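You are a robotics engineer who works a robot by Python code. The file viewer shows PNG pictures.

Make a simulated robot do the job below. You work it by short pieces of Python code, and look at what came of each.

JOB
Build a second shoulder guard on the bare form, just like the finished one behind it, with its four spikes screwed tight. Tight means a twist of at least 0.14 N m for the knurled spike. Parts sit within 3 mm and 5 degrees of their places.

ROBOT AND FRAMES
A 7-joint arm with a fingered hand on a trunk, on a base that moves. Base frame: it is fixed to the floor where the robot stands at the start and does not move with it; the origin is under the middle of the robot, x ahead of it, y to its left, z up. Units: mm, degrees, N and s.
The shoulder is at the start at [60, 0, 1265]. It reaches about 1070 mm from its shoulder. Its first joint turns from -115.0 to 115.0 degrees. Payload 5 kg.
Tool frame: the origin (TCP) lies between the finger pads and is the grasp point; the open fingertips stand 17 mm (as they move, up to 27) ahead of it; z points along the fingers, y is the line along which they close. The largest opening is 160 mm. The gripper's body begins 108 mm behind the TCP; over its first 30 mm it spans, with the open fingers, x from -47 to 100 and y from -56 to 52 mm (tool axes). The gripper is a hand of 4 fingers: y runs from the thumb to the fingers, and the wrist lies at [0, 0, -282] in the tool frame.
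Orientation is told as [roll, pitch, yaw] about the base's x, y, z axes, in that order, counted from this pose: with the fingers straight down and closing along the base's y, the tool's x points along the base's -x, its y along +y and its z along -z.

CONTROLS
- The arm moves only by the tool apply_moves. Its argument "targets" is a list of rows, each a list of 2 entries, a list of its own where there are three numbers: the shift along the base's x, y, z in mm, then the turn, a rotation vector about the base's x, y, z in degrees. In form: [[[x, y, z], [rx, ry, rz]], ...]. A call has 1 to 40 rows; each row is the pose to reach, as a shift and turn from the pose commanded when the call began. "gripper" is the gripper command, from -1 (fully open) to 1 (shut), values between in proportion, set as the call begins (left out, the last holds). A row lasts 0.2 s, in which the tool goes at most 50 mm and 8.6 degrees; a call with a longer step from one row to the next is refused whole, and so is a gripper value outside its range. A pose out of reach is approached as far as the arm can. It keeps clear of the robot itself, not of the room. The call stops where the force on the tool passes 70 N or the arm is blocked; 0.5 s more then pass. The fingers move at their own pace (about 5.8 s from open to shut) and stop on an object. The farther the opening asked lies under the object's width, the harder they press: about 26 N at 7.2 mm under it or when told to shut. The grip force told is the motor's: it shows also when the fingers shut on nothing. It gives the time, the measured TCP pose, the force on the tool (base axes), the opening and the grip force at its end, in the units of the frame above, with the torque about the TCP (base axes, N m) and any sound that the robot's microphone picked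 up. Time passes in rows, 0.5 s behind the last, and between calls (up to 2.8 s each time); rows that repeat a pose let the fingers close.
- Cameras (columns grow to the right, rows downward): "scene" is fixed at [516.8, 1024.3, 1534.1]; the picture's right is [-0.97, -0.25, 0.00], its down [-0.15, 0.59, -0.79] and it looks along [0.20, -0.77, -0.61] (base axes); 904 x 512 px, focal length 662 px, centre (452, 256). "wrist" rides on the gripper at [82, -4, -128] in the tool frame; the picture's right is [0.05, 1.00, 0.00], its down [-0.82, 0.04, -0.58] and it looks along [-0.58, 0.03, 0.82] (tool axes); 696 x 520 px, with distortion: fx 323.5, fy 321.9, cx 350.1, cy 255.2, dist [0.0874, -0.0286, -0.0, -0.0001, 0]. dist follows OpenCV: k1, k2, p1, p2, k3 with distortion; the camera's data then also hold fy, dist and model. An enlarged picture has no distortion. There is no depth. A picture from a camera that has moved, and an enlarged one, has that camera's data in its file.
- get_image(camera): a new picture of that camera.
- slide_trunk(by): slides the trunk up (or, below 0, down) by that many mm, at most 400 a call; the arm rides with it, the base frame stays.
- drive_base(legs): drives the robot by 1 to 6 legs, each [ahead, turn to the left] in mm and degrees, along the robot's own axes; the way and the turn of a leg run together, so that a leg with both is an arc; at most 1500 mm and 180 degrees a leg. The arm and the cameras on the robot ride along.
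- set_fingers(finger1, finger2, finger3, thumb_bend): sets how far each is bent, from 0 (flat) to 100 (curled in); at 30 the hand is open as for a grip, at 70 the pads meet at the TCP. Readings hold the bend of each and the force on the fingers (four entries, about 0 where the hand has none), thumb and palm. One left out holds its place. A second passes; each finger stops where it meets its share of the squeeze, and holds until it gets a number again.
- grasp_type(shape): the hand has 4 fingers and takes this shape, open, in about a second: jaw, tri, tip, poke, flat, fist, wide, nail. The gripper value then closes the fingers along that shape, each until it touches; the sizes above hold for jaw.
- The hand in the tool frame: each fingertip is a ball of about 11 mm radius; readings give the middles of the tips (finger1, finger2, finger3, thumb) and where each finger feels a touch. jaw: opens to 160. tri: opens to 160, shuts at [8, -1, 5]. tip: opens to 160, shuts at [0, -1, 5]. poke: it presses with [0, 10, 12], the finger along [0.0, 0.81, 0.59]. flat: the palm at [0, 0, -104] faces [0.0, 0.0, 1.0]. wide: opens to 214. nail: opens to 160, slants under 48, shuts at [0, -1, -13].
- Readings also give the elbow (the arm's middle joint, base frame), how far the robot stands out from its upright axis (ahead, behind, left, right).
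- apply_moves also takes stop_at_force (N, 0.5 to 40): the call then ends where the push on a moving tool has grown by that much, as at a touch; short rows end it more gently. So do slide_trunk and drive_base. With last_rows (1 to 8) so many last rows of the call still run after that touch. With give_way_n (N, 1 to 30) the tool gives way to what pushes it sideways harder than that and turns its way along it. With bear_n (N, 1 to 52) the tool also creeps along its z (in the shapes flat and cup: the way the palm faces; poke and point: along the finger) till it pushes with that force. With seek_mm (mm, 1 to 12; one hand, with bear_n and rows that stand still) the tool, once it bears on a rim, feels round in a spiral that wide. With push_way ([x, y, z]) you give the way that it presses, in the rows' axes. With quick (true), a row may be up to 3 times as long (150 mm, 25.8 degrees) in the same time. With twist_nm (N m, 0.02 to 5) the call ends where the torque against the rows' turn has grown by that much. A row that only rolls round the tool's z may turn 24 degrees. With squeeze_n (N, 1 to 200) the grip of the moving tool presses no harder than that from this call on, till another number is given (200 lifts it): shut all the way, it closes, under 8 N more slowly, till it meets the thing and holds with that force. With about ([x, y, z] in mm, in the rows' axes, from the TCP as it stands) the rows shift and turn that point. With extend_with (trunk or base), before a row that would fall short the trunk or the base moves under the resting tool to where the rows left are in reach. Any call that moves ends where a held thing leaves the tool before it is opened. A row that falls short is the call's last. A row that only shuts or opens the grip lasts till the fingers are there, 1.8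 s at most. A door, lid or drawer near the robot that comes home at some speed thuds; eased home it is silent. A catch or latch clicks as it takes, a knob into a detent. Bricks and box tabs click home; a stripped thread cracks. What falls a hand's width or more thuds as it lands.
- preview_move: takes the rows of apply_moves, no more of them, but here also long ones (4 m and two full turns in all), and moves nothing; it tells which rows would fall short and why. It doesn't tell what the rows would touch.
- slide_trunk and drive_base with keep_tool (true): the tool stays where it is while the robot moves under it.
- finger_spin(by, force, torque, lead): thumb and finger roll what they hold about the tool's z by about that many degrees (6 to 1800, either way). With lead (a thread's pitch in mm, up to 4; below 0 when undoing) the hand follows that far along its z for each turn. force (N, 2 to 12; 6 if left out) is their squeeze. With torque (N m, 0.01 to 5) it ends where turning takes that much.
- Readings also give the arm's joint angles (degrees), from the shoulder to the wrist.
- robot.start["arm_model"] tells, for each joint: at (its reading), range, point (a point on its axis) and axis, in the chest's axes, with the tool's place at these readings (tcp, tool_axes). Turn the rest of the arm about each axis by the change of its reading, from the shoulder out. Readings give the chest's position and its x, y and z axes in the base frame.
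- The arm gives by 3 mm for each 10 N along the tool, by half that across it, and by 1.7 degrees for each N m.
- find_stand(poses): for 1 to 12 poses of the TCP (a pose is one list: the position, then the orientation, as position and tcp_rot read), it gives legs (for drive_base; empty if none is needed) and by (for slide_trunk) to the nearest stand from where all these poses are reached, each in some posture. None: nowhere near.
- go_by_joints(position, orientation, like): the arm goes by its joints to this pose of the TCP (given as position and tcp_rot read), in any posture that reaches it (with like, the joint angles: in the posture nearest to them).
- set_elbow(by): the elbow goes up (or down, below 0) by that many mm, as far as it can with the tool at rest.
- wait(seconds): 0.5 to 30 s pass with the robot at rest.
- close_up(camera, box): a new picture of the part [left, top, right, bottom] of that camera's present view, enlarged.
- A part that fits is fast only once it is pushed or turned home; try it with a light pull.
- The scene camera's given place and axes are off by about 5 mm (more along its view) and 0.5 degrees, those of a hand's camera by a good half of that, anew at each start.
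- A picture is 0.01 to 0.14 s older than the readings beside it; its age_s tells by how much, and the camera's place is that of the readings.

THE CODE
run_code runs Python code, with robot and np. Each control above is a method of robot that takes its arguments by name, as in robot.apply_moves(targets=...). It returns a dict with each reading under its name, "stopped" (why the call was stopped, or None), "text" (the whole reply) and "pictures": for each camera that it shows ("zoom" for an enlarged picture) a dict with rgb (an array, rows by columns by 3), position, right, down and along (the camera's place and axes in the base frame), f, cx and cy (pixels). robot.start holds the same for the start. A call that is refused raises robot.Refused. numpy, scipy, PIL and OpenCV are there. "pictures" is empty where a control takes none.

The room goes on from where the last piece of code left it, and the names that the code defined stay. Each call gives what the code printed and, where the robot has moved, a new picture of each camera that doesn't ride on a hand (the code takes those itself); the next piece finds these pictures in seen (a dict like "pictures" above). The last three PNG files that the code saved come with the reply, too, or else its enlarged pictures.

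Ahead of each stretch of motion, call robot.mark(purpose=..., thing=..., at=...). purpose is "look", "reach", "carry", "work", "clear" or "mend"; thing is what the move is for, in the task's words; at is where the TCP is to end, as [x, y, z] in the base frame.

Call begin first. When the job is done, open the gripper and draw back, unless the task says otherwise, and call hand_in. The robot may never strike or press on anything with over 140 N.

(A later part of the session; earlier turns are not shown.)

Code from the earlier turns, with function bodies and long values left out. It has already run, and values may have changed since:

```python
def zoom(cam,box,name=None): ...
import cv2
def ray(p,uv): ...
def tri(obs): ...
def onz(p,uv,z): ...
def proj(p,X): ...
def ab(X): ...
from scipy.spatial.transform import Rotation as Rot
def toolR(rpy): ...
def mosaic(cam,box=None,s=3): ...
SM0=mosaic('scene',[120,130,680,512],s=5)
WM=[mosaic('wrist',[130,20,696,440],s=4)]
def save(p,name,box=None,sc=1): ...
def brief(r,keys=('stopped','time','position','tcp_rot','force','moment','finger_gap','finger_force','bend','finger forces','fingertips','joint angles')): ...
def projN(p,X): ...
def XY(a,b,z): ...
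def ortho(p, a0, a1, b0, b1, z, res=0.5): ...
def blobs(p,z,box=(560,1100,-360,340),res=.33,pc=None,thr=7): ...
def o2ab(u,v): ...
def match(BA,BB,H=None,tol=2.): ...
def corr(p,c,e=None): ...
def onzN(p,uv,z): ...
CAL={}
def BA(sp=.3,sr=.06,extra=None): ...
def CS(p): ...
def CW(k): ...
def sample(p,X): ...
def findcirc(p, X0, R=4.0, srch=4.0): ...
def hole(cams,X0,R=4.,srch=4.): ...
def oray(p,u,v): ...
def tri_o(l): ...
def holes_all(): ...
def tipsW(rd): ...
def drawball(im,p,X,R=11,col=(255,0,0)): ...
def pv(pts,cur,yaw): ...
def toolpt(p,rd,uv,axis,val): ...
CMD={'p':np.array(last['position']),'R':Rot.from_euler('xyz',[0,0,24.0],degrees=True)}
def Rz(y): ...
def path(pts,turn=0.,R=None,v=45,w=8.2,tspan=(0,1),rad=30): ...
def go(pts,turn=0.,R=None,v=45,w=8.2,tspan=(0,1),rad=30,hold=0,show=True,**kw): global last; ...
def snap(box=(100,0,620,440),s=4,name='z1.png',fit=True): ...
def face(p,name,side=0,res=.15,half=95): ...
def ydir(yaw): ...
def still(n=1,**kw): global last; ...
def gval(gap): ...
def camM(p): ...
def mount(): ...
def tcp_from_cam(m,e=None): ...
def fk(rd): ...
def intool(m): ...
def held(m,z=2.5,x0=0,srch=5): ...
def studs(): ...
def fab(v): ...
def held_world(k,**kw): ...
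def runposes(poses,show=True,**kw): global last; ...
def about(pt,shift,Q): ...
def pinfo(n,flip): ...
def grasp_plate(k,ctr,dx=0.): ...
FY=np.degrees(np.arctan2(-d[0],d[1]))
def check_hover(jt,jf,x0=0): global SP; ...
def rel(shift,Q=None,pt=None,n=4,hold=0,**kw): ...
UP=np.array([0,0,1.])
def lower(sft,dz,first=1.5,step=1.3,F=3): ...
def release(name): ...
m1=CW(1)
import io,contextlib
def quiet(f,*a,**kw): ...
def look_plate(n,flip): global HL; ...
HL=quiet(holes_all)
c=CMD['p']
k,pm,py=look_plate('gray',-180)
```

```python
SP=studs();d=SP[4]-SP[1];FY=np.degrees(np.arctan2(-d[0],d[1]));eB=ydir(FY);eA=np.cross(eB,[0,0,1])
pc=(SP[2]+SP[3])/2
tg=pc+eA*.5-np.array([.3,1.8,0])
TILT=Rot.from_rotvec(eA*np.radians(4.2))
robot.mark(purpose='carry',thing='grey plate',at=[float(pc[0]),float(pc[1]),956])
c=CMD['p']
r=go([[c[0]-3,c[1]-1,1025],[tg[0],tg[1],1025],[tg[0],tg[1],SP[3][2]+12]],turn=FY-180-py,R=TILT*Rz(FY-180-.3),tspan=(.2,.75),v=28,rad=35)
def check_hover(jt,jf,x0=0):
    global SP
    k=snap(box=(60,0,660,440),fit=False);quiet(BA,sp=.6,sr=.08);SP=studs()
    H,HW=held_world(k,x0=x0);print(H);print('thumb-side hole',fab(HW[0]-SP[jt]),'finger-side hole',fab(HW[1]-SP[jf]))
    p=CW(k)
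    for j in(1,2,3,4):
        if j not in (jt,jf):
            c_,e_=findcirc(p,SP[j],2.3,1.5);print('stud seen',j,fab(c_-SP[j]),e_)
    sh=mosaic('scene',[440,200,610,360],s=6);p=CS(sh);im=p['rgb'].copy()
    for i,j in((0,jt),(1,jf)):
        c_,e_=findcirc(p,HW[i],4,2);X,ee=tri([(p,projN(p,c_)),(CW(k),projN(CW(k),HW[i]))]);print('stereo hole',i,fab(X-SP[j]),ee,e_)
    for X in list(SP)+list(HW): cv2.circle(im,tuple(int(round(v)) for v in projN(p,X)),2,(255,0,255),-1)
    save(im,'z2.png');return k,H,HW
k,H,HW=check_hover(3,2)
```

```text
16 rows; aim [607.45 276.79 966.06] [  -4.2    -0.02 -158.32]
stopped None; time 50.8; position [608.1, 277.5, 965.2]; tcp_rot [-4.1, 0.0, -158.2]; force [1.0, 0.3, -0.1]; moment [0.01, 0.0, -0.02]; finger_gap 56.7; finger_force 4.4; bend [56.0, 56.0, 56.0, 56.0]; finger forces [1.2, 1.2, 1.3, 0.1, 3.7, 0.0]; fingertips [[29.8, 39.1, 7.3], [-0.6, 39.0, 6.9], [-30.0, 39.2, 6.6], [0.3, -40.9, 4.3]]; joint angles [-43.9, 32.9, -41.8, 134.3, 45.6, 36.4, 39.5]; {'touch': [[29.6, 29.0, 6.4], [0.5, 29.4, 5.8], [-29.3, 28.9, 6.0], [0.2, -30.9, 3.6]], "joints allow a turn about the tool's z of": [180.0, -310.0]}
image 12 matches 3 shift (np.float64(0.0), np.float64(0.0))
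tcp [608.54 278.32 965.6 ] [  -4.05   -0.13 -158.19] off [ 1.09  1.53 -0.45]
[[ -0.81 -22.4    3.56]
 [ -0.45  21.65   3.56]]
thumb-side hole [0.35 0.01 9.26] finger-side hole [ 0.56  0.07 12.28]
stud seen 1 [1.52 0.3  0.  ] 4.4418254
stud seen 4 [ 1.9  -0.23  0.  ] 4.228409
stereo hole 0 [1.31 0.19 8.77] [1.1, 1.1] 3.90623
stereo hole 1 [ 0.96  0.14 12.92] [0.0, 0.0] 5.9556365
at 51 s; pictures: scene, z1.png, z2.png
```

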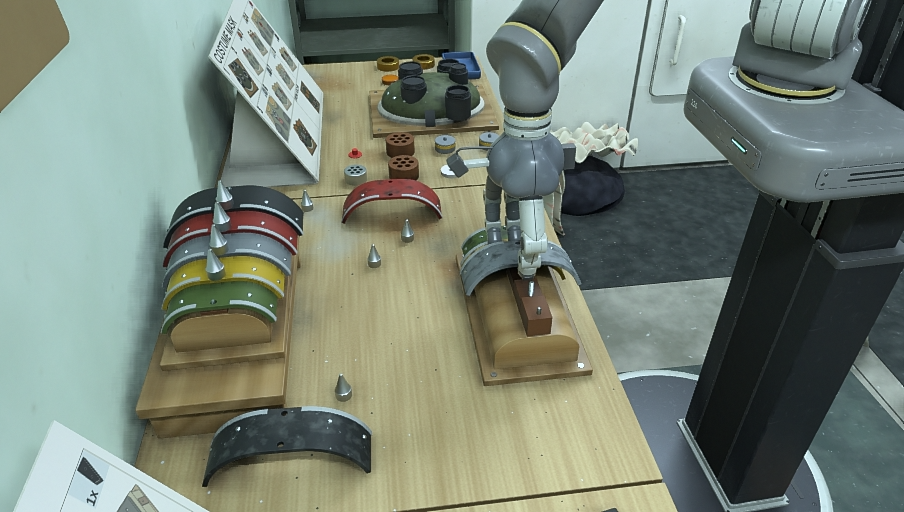

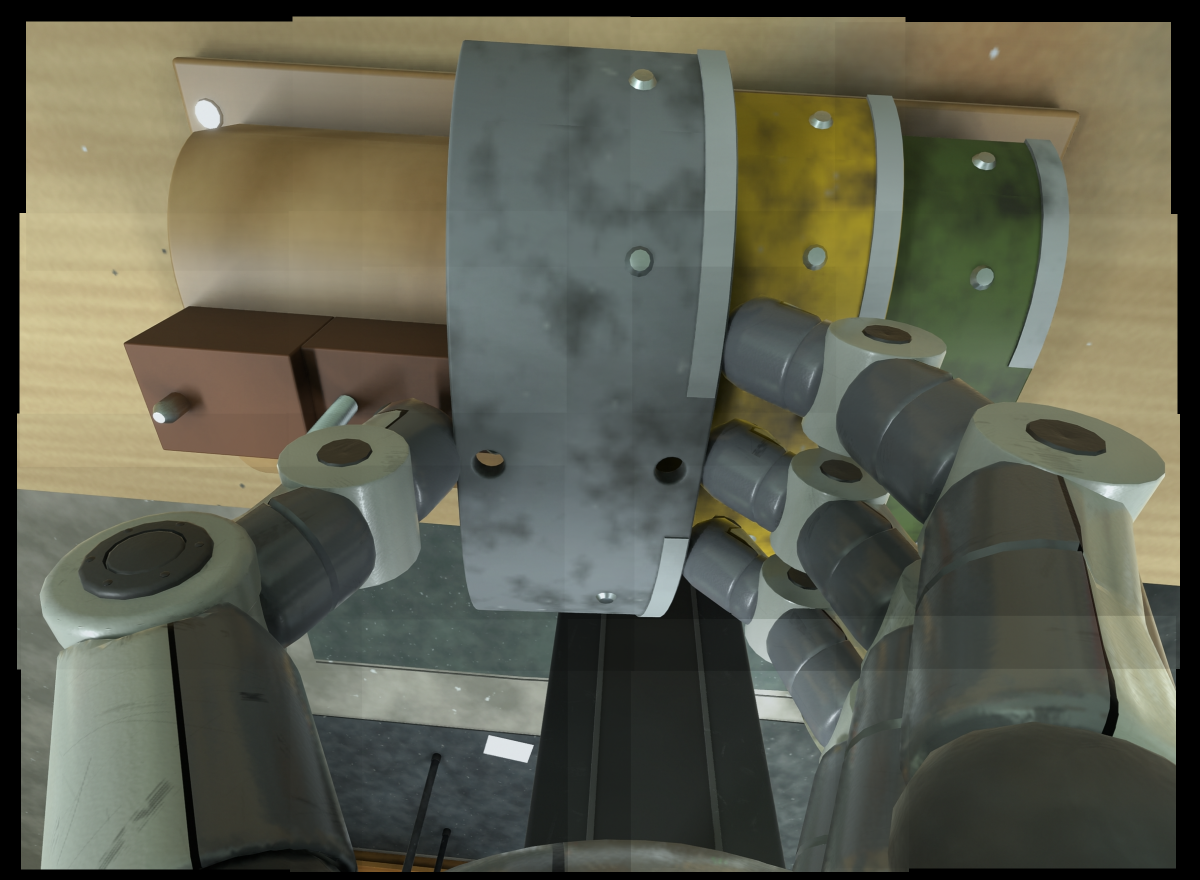

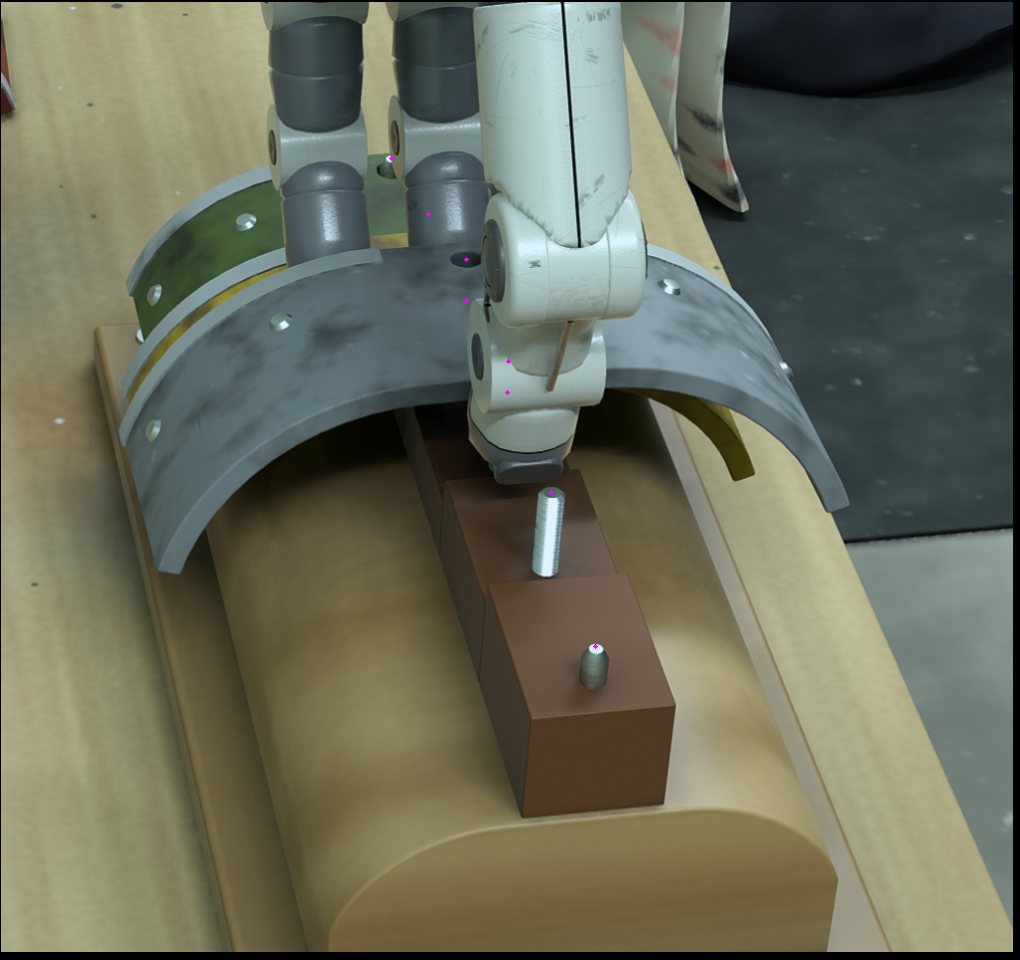

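```python
r=lower(-eA*.7-eB*.2,9.2,first=2.5,step=1.5)
```

```text
7 rows; aim [606.88 276.34 956.86]
stopped None; time 52.6; position [606.0, 277.6, 956.1]; tcp_rot [-4.1, 0.0, -158.2]; force [-0.7, -0.9, -0.9]; moment [0.02, 0.0, -0.01]; finger_gap 56.7; finger_force 4.1; bend [56.0, 56.0, 56.0, 56.0]; finger forces [1.3, 1.2, 1.2, 0.1, 3.6, 0.0]; fingertips [[29.8, 39.1, 7.3], [-0.6, 39.0, 6.9], [-30.0, 39.2, 6.6], [0.3, -40.9, 4.3]]; joint angles [-42.7, 34.0, -40.1, 134.3, 47.9, 35.3, 38.2]; {'touch': [[29.4, 28.8, 6.5], [0.0, 29.0, 6.1], [-29.9, 28.7, 5.4], [-0.8, -30.6, 4.0]], "joints allow a turn about the tool's z of": [160.0, -310.0]}
at 53 s; pictures: scene, z1.png, z2.png
```

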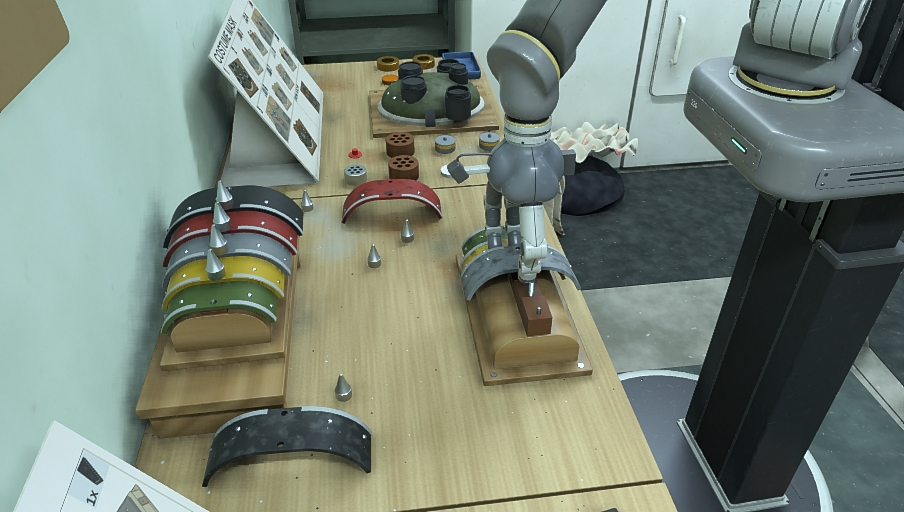

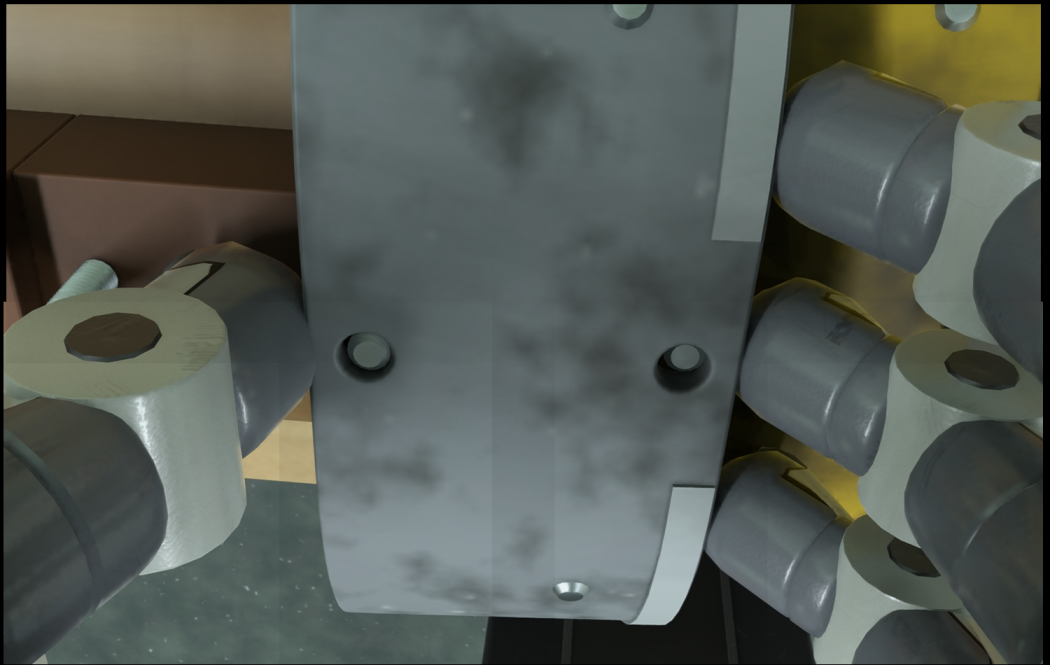

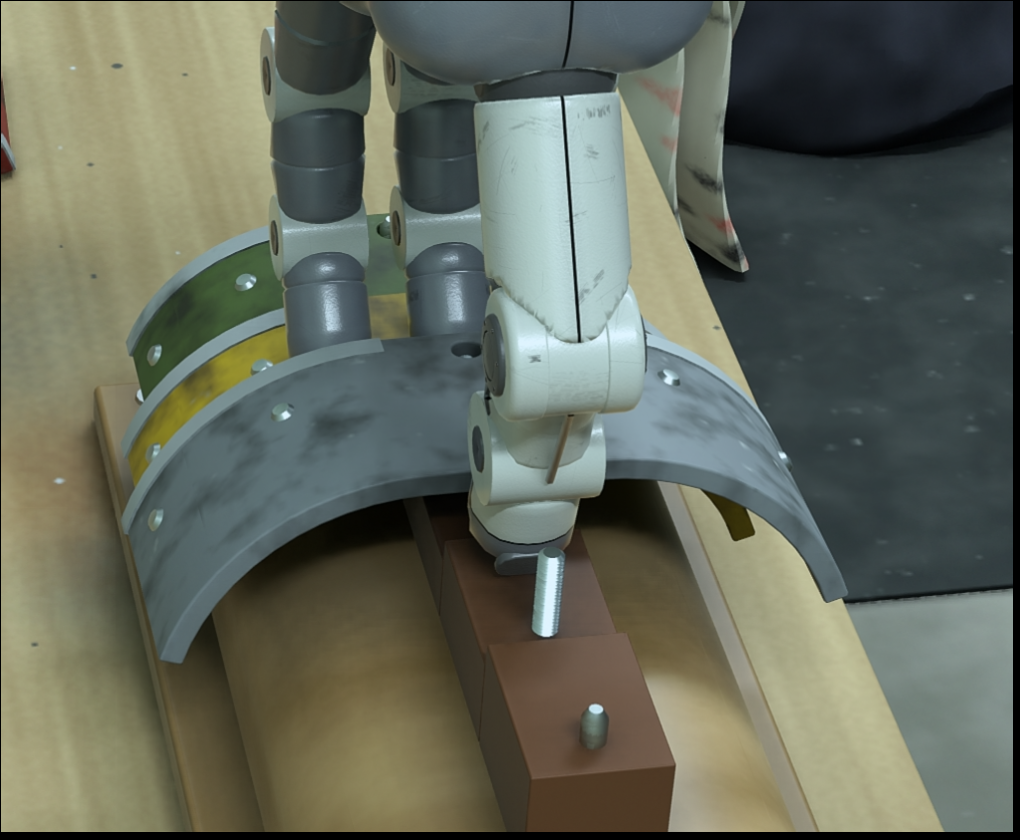

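```python
release('grey plate')
```

```text
stopped None; time 53.6; position [606.1, 277.6, 956.2]; tcp_rot [-4.1, 0.1, -158.2]; force [0.4, 0.2, 0.8]; moment [-0.03, -0.01, -0.02]; finger_gap 65.6; finger_force 0.1; bend [53.0, 53.0, 53.0, 54.0]; finger forces [0.0, 0.0, 0.0, 0.1, 0.0, 0.0]; fingertips [[30.3, 43.5, 7.3], [0.2, 43.7, 7.2], [-29.7, 43.4, 7.0], [-0.2, -46.2, 4.1]]; joint angles [-42.7, 34.0, -40.1, 134.3, 47.9, 35.3, 38.2]; {'mean force': [0.4, 0.04, -0.33], "joints allow a turn about the tool's z of": [160.0, -310.0]}
at 54 s; pictures: scene, z1.png, z2.png
```

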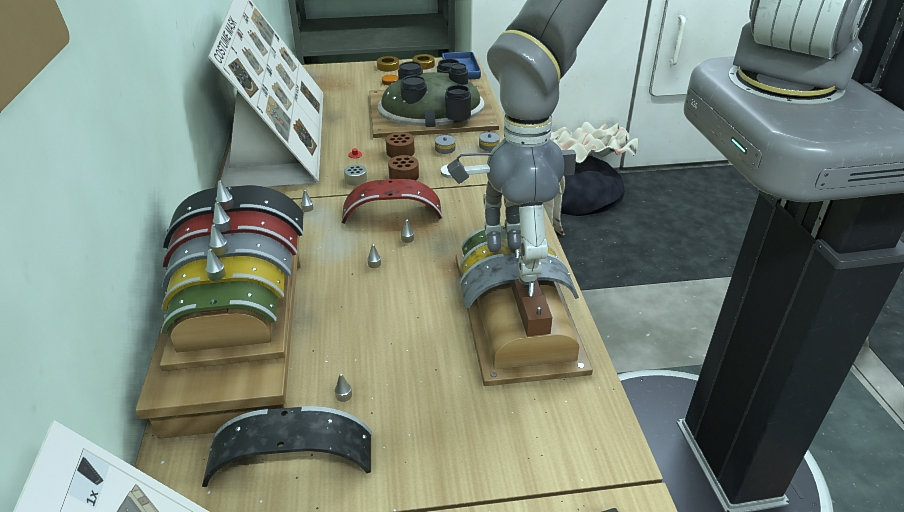

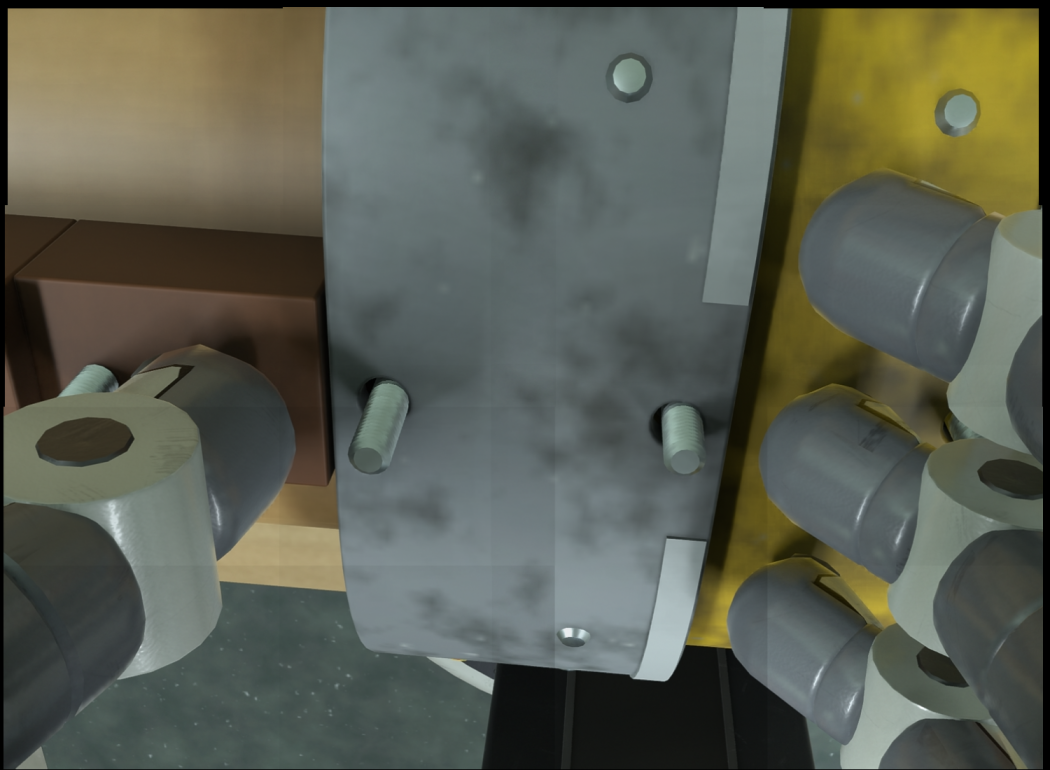

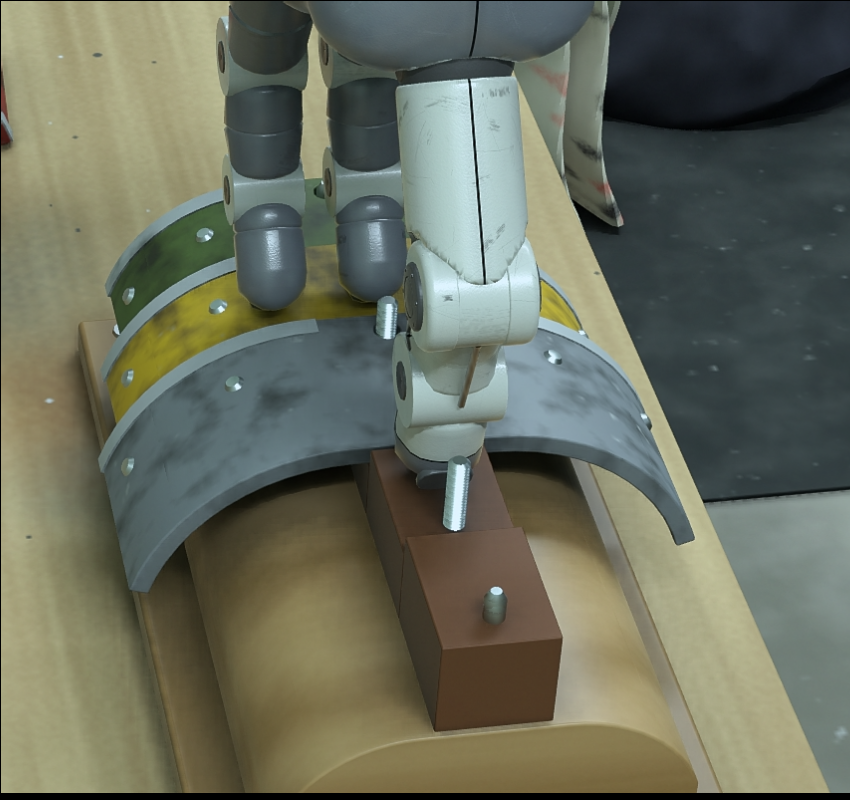

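```python
HL=quiet(holes_all);pm,py=pinfo('red',0)
robot.mark(purpose='reach',thing='red plate',at=[float(pm[0]),float(pm[1]),float(pm[2]+3)])
c=CMD['p']
go([[c[0],c[1],1012],[pm[0],pm[1],995],[pm[0],pm[1],pm[2]+40]],turn=py-(FY-180),R=Rz(py),tspan=(.12,.75),v=35,rad=25)
k,pm,py=look_plate('red',0);print(held(WM[k],z=40))
```

```text
14 rows; aim [876.74  69.11 940.64] [   0.      0.   -161.02]
stopped None; time 56.8; position [876.7, 70.0, 940.2]; tcp_rot [-0.4, 0.1, -160.7]; force [0.0, 0.1, -0.9]; moment [0.01, 0.02, -0.02]; finger_gap 65.8; finger_force 0.1; bend [53.0, 53.0, 53.0, 54.0]; finger forces [0.1, 0.1, 0.0, 0.0, 0.0, 0.0]; fingertips [[30.3, 43.5, 7.3], [0.2, 43.7, 7.2], [-29.7, 43.4, 7.0], [-0.2, -46.2, 4.1]]; joint angles [-4.6, 56.0, -41.1, 94.0, 32.0, 56.9, 22.8]; {"joints allow a turn about the tool's z of": [180.0, -260.0]}
image 13 matches 20 shift (np.float64(0.0), np.float64(1.0))
off [ 1.51  0.88 -1.61] [  -0.36    0.09 -160.81] -161.00243241195642 to plate [ 1.46  0.98 38.31] z 847.8232926534947
[[ -1.88 -21.28  38.84]
 [ -2.13  22.77  38.84]]
at 57 s; pictures: scene, z1.png
```

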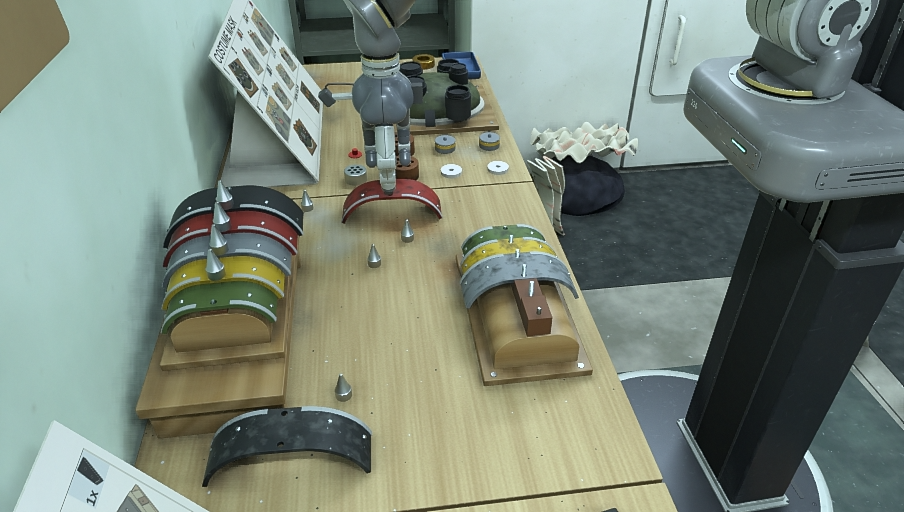

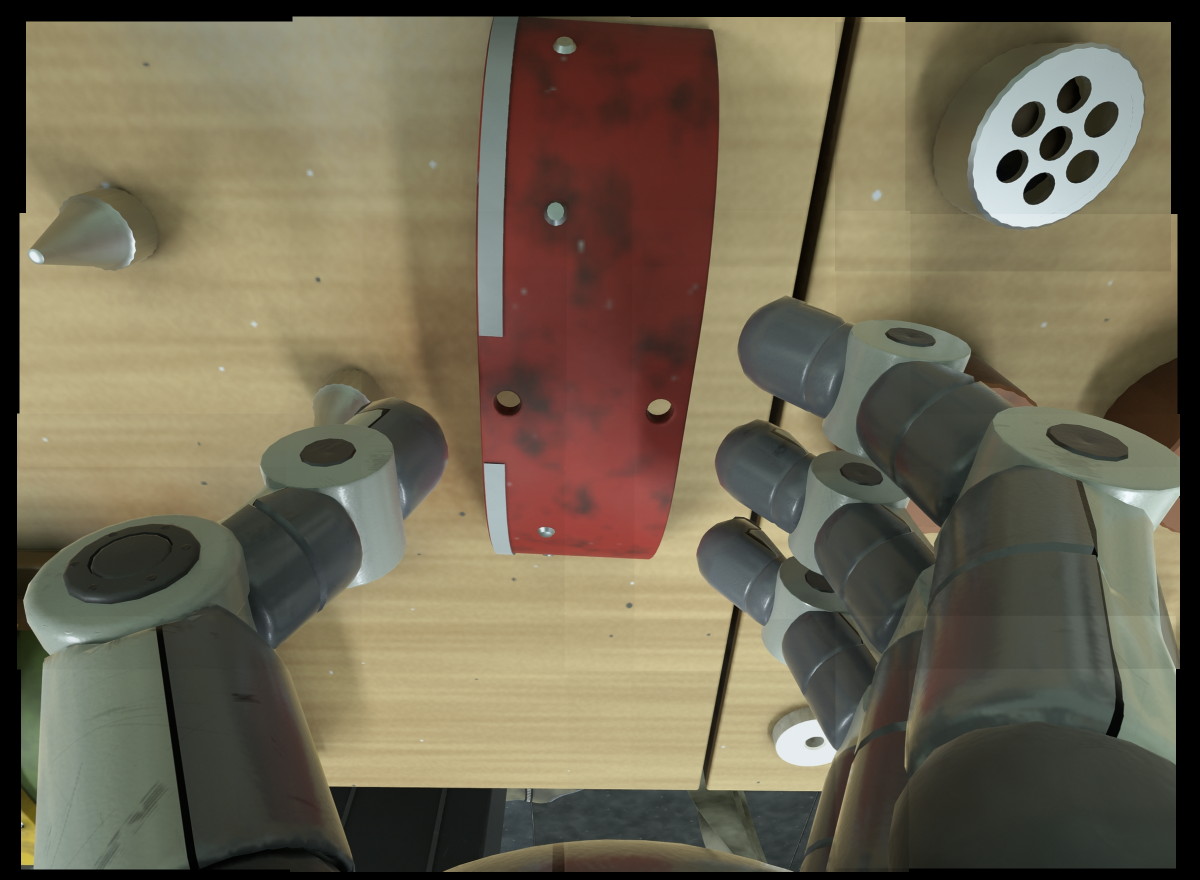

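```python
r=grasp_plate(k,pm-UP*.8)
```

```text
4 rows; aim [875.28  68.13 904.32] [   0.      0.   -161.02]
stopped None; time 58.1; position [875.8, 69.9, 903.9]; tcp_rot [0.2, 0.0, -160.9]; force [-0.2, 0.2, -1.0]; moment [0.01, -0.02, 0.0]; finger_gap 70.7; finger_force 0.1; bend [52.0, 52.0, 52.0, 52.0]; finger forces [0.1, 0.0, 0.0, 0.0, 0.0, 0.0]; fingertips [[29.5, 45.9, 6.8], [0.0, 45.7, 7.0], [-30.1, 45.8, 6.3], [-0.2, -48.2, 3.8]]; joint angles [-3.7, 59.2, -39.2, 93.7, 35.1, 53.2, 22.9]; {"joints allow a turn about the tool's z of": [180.0, -260.0]}
stopped None; time 59.2; position [875.9, 70.1, 904.0]; tcp_rot [0.3, 0.1, -160.8]; force [0.4, 0.1, 1.1]; moment [0.02, 0.02, -0.01]; finger_gap 57.2; finger_force 3.7; bend [56.0, 56.0, 56.0, 56.0]; finger forces [1.1, 1.2, 1.1, 0.1, 3.3, 0.0]; fingertips [[30.1, 38.9, 5.9], [0.5, 39.0, 6.2], [-29.8, 39.4, 6.1], [-0.8, -42.6, 3.6]]; joint angles [-3.7, 59.2, -39.1, 93.7, 35.1, 53.1, 22.9]; {'mean force': [-0.07, 0.08, -0.03], 'touch': [[29.9, 28.7, 5.7], [-0.1, 29.3, 5.8], [-30.2, 29.3, 5.7], [0.4, -30.7, 3.6]], "joints allow a turn about the tool's z of": [180.0, -260.0]}
[[  0.16 -22.67   2.65]
 [ -0.09  21.38   2.65]]
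at 59 s; pictures: scene, z1.png
```

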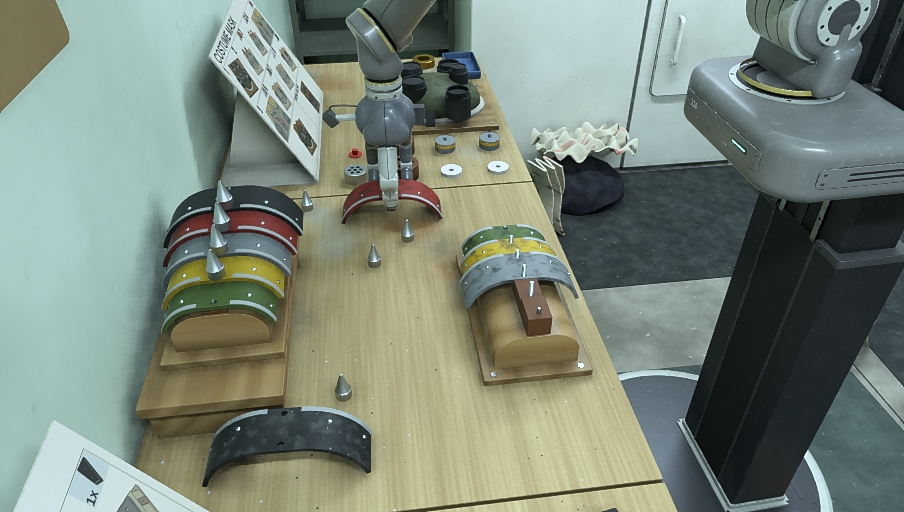

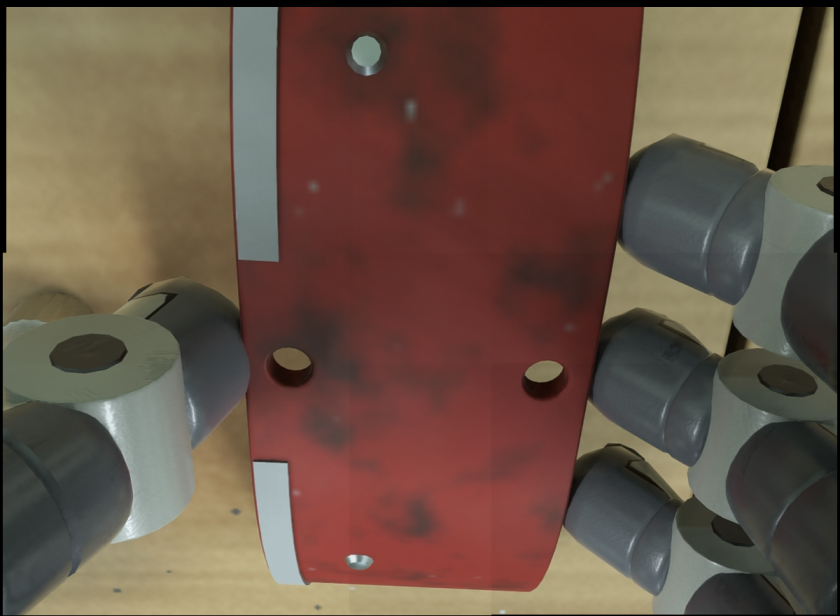

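```python
SP=studs();d=SP[4]-SP[1];FY=np.degrees(np.arctan2(-d[0],d[1]));eB=ydir(FY);eA=np.cross(eB,[0,0,1])
pc=(SP[3]+SP[4])/2
tg=pc+eB*.5-np.array([.6,1.2,0])
TILT=Rot.from_rotvec(eA*np.radians(4.2))
robot.mark(purpose='carry',thing='red plate',at=[float(pc[0]),float(pc[1]),962])
c=CMD['p']
r=go([[c[0]-3,c[1],1035],[tg[0],tg[1],1035],[tg[0],tg[1],SP[4][2]+12]],turn=FY-py,R=TILT*Rz(FY),tspan=(.15,.83),v=30,rad=35)
k,H,HW=check_hover(3,4)
```

```text
30 rows; aim [590.09 318.49 972.77] [ 4.2   0.   21.97]
stopped None; time 65.7; position [589.2, 320.9, 972.6]; tcp_rot [4.2, 0.4, 22.0]; force [1.1, -0.4, 1.2]; moment [-0.02, -0.03, -0.04]; finger_gap 57.0; finger_force 4.1; bend [56.0, 56.0, 56.0, 56.0]; finger forces [1.0, 1.1, 1.0, 0.0, 3.3, 0.0]; fingertips [[30.1, 38.9, 5.9], [0.5, 39.0, 6.2], [-29.8, 39.4, 6.1], [-0.8, -42.6, 3.6]]; joint angles [-10.9, 25.2, 1.6, 132.8, 3.3, 24.8, -90.9]; {'touch': [[30.0, 28.4, 6.0], [0.0, 29.0, 5.5], [-30.3, 28.8, 6.0], [0.9, -30.6, 4.7]], "joints allow a turn about the tool's z of": [360.0, -140.0]}
image 14 matches 16 shift (np.float64(0.0), np.float64(0.0))
tcp [590.67 320.76 971.99] [ 4.19  0.29 22.02] off [ 0.59  2.27 -0.78]
[[  0.27 -22.46   2.95]
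 [  0.07  21.59   2.95]]
thumb-side hole [ 0.09  1.31 13.13] finger-side hole [ 0.27  1.23 10.02]
stud seen 1 [-0.06  0.24  0.  ] 6.8163795
stud seen 2 [ 0.47 -0.03  0.  ] 6.1404476
stereo hole 0 [-1.18  1.69 14.42] [0.5, 0.5] 4.895294
stereo hole 1 [-1.22  1.48 10.77] [1.0, 1.0] 4.081899
at 66 s; pictures: scene, z1.png, z2.png
```

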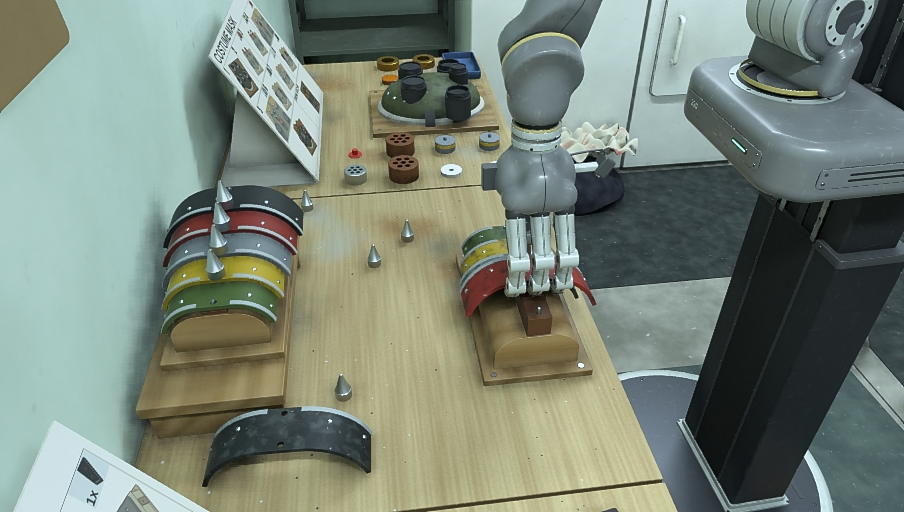

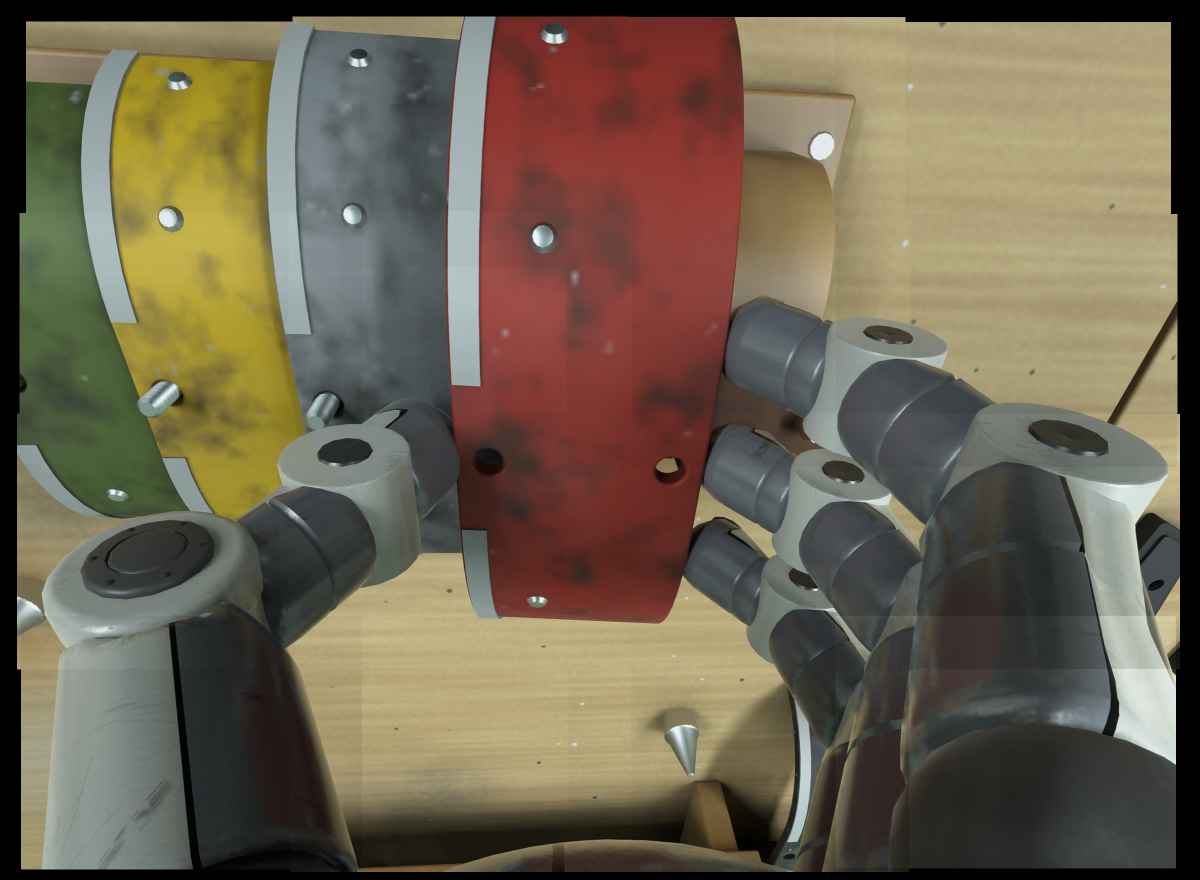

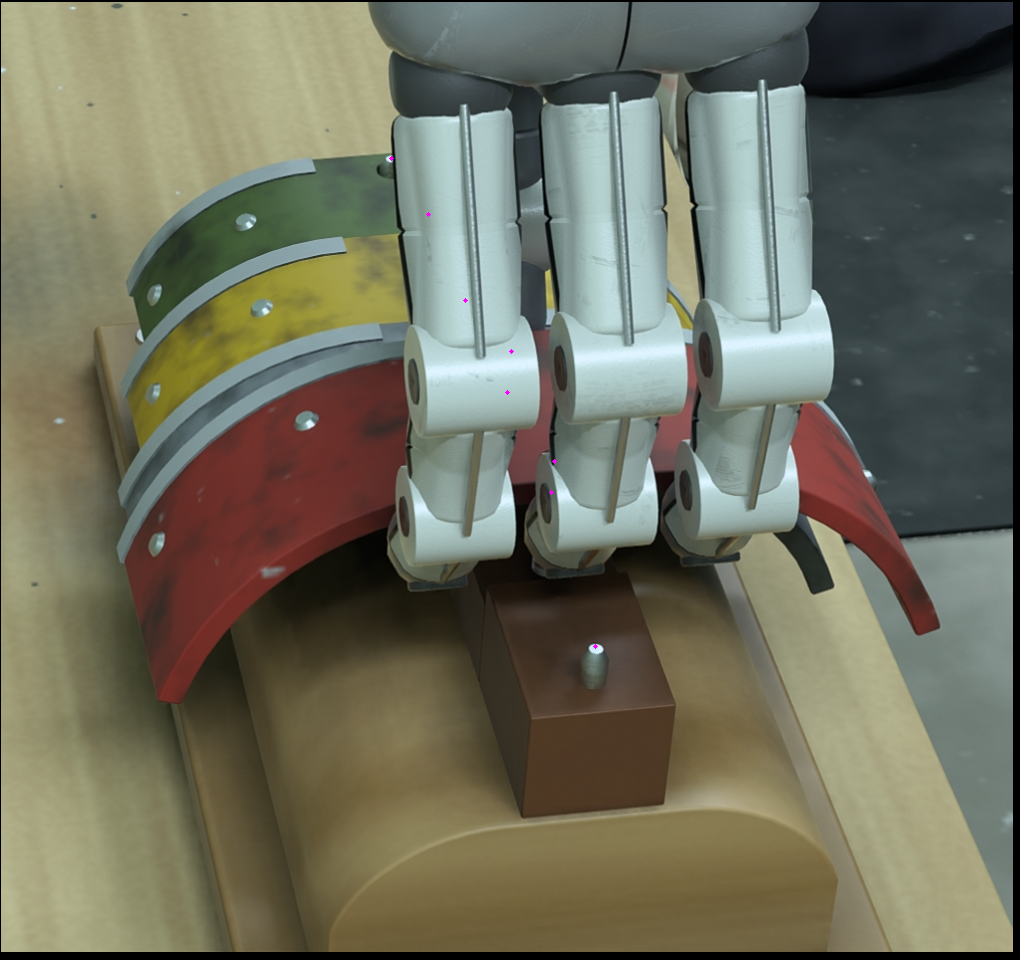

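```python
r=lower(eA*.0-eB*1.3,9.7,first=2.5,step=1.5)
```

```text
7 rows; aim [590.57 317.29 963.07]
stopped None; time 67.4; position [590.9, 317.8, 963.1]; tcp_rot [4.3, 0.3, 22.0]; force [-0.3, 0.4, -0.4]; moment [0.0, 0.02, -0.01]; finger_gap 57.0; finger_force 4.0; bend [56.0, 56.0, 56.0, 56.0]; finger forces [1.3, 1.1, 1.2, 0.0, 3.3, 0.1]; fingertips [[30.1, 38.9, 5.9], [0.5, 39.0, 6.2], [-29.8, 39.4, 6.1], [-0.8, -42.6, 3.6]]; joint angles [-10.3, 26.7, 2.0, 132.8, 3.9, 23.1, -90.9]; {'touch': [[30.5, 28.6, 6.3], [-0.5, 29.0, 5.3], [-29.6, 28.9, 5.7], [0.3, -30.9, 4.4]], "joints allow a turn about the tool's z of": [340.0, -140.0]}
at 67 s; pictures: scene, z1.png, z2.png
```

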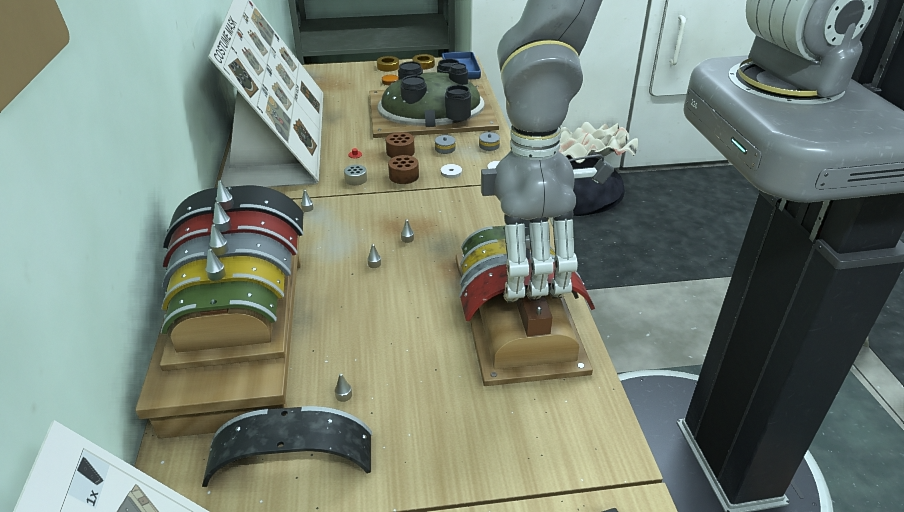

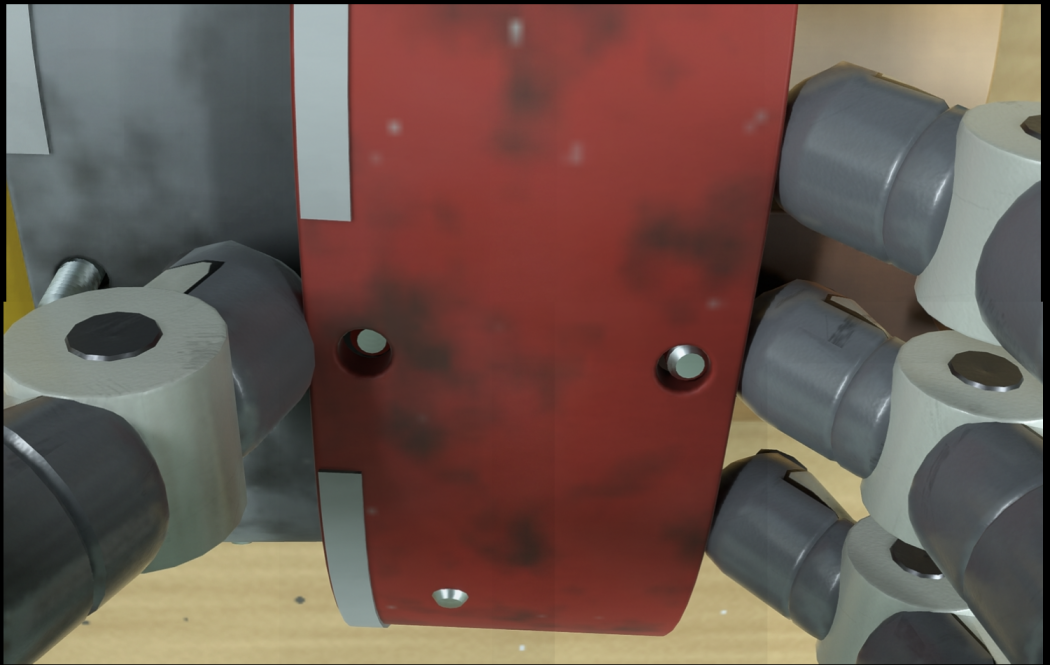

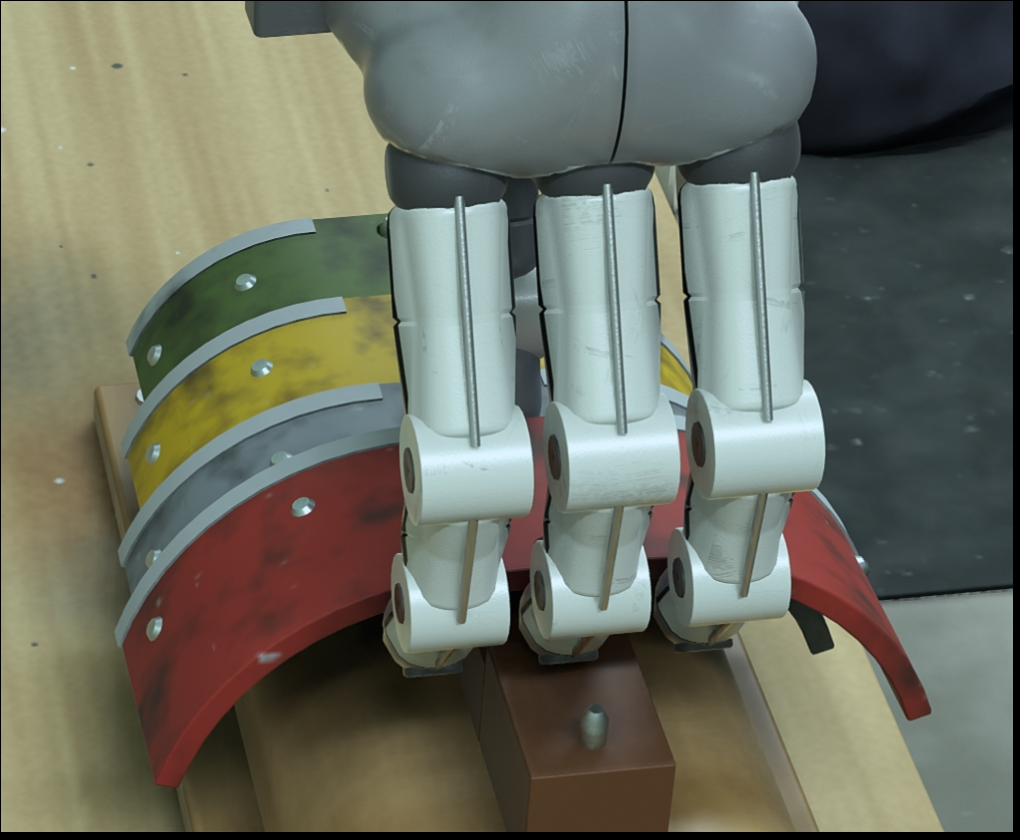

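```python
release('red plate')
HL=holes_all()
print('bench corner',[ (ab(x[0]),x[1]) for x in [tri_o([(-1,(390,177)),(1,(233,105))]),tri_o([(-1,(359,185)),(1,(240,138))])]])
p=CW(1);print(ab(onzN(p,(450+868,950+199),917.5)),ab(onzN(p,(450+817,950+460),917.5)),ab(onzN(p,(450+80,950+150),917.5)))
save(np.hstack([ortho(q,940,1060,170,290,917.3,.2) for q in(CS(SM0),CW(1))]),'z3.png')
```

```text
stopped None; time 68.5; position [590.7, 317.7, 963.2]; tcp_rot [4.3, 0.3, 22.0]; force [0.4, 0.7, 0.4]; moment [0.02, 0.05, 0.01]; finger_gap 65.3; finger_force 0.1; bend [54.0, 54.0, 54.0, 54.0]; finger forces [0.1, 0.0, 0.0, 0.0, 0.0, 0.0]; fingertips [[29.1, 43.8, 5.4], [-0.2, 43.2, 6.1], [-30.2, 42.9, 6.0], [0.7, -45.5, 3.7]]; joint angles [-10.3, 26.7, 2.0, 132.9, 3.9, 23.0, -90.9]; {'mean force': [0.1, 0.18, -0.06], "joints allow a turn about the tool's z of": [340.0, -140.0]}
green [731.85 288.22 884.65] [727.89 244.3  884.33] mid [575.16 522.3  884.49] len 44.10 yaw -162.94 h 36.9
gray [859.67  19.3  895.2 ] [900.23  36.31 895.15] mid [804.21 358.22 895.18] len 43.98 yaw -45.05 h 47.5
black [992.92 225.53 905.84] [994.71 269.45 905.76] mid [826.63 604.65 905.8 ] len 43.96 yaw 19.86 h 58.2
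yellow [ 660.   -216.83  889.85] [ 616.1  -213.61  889.9 ] mid [672.07  41.82 889.87] len 44.01 yaw 108.00 h 42.2
red [ 839.14 -245.37  900.56] [ 836.67 -289.39  900.51] mid [876.82  69.03 900.53] len 44.08 yaw -161.01 h 52.9
bench corner [(array([994.35, 206.53, 917.19]), [0.6, 0.6]), (array([993.8 , 206.86, 901.11]), [0.2, 0.2])]
[993.39 206.73 917.5 ] [1161.17  207.24  917.5 ] [ 994.38 -111.5   917.5 ]
at 69 s; pictures: scene, z1.png, z2.png, z3.png
```

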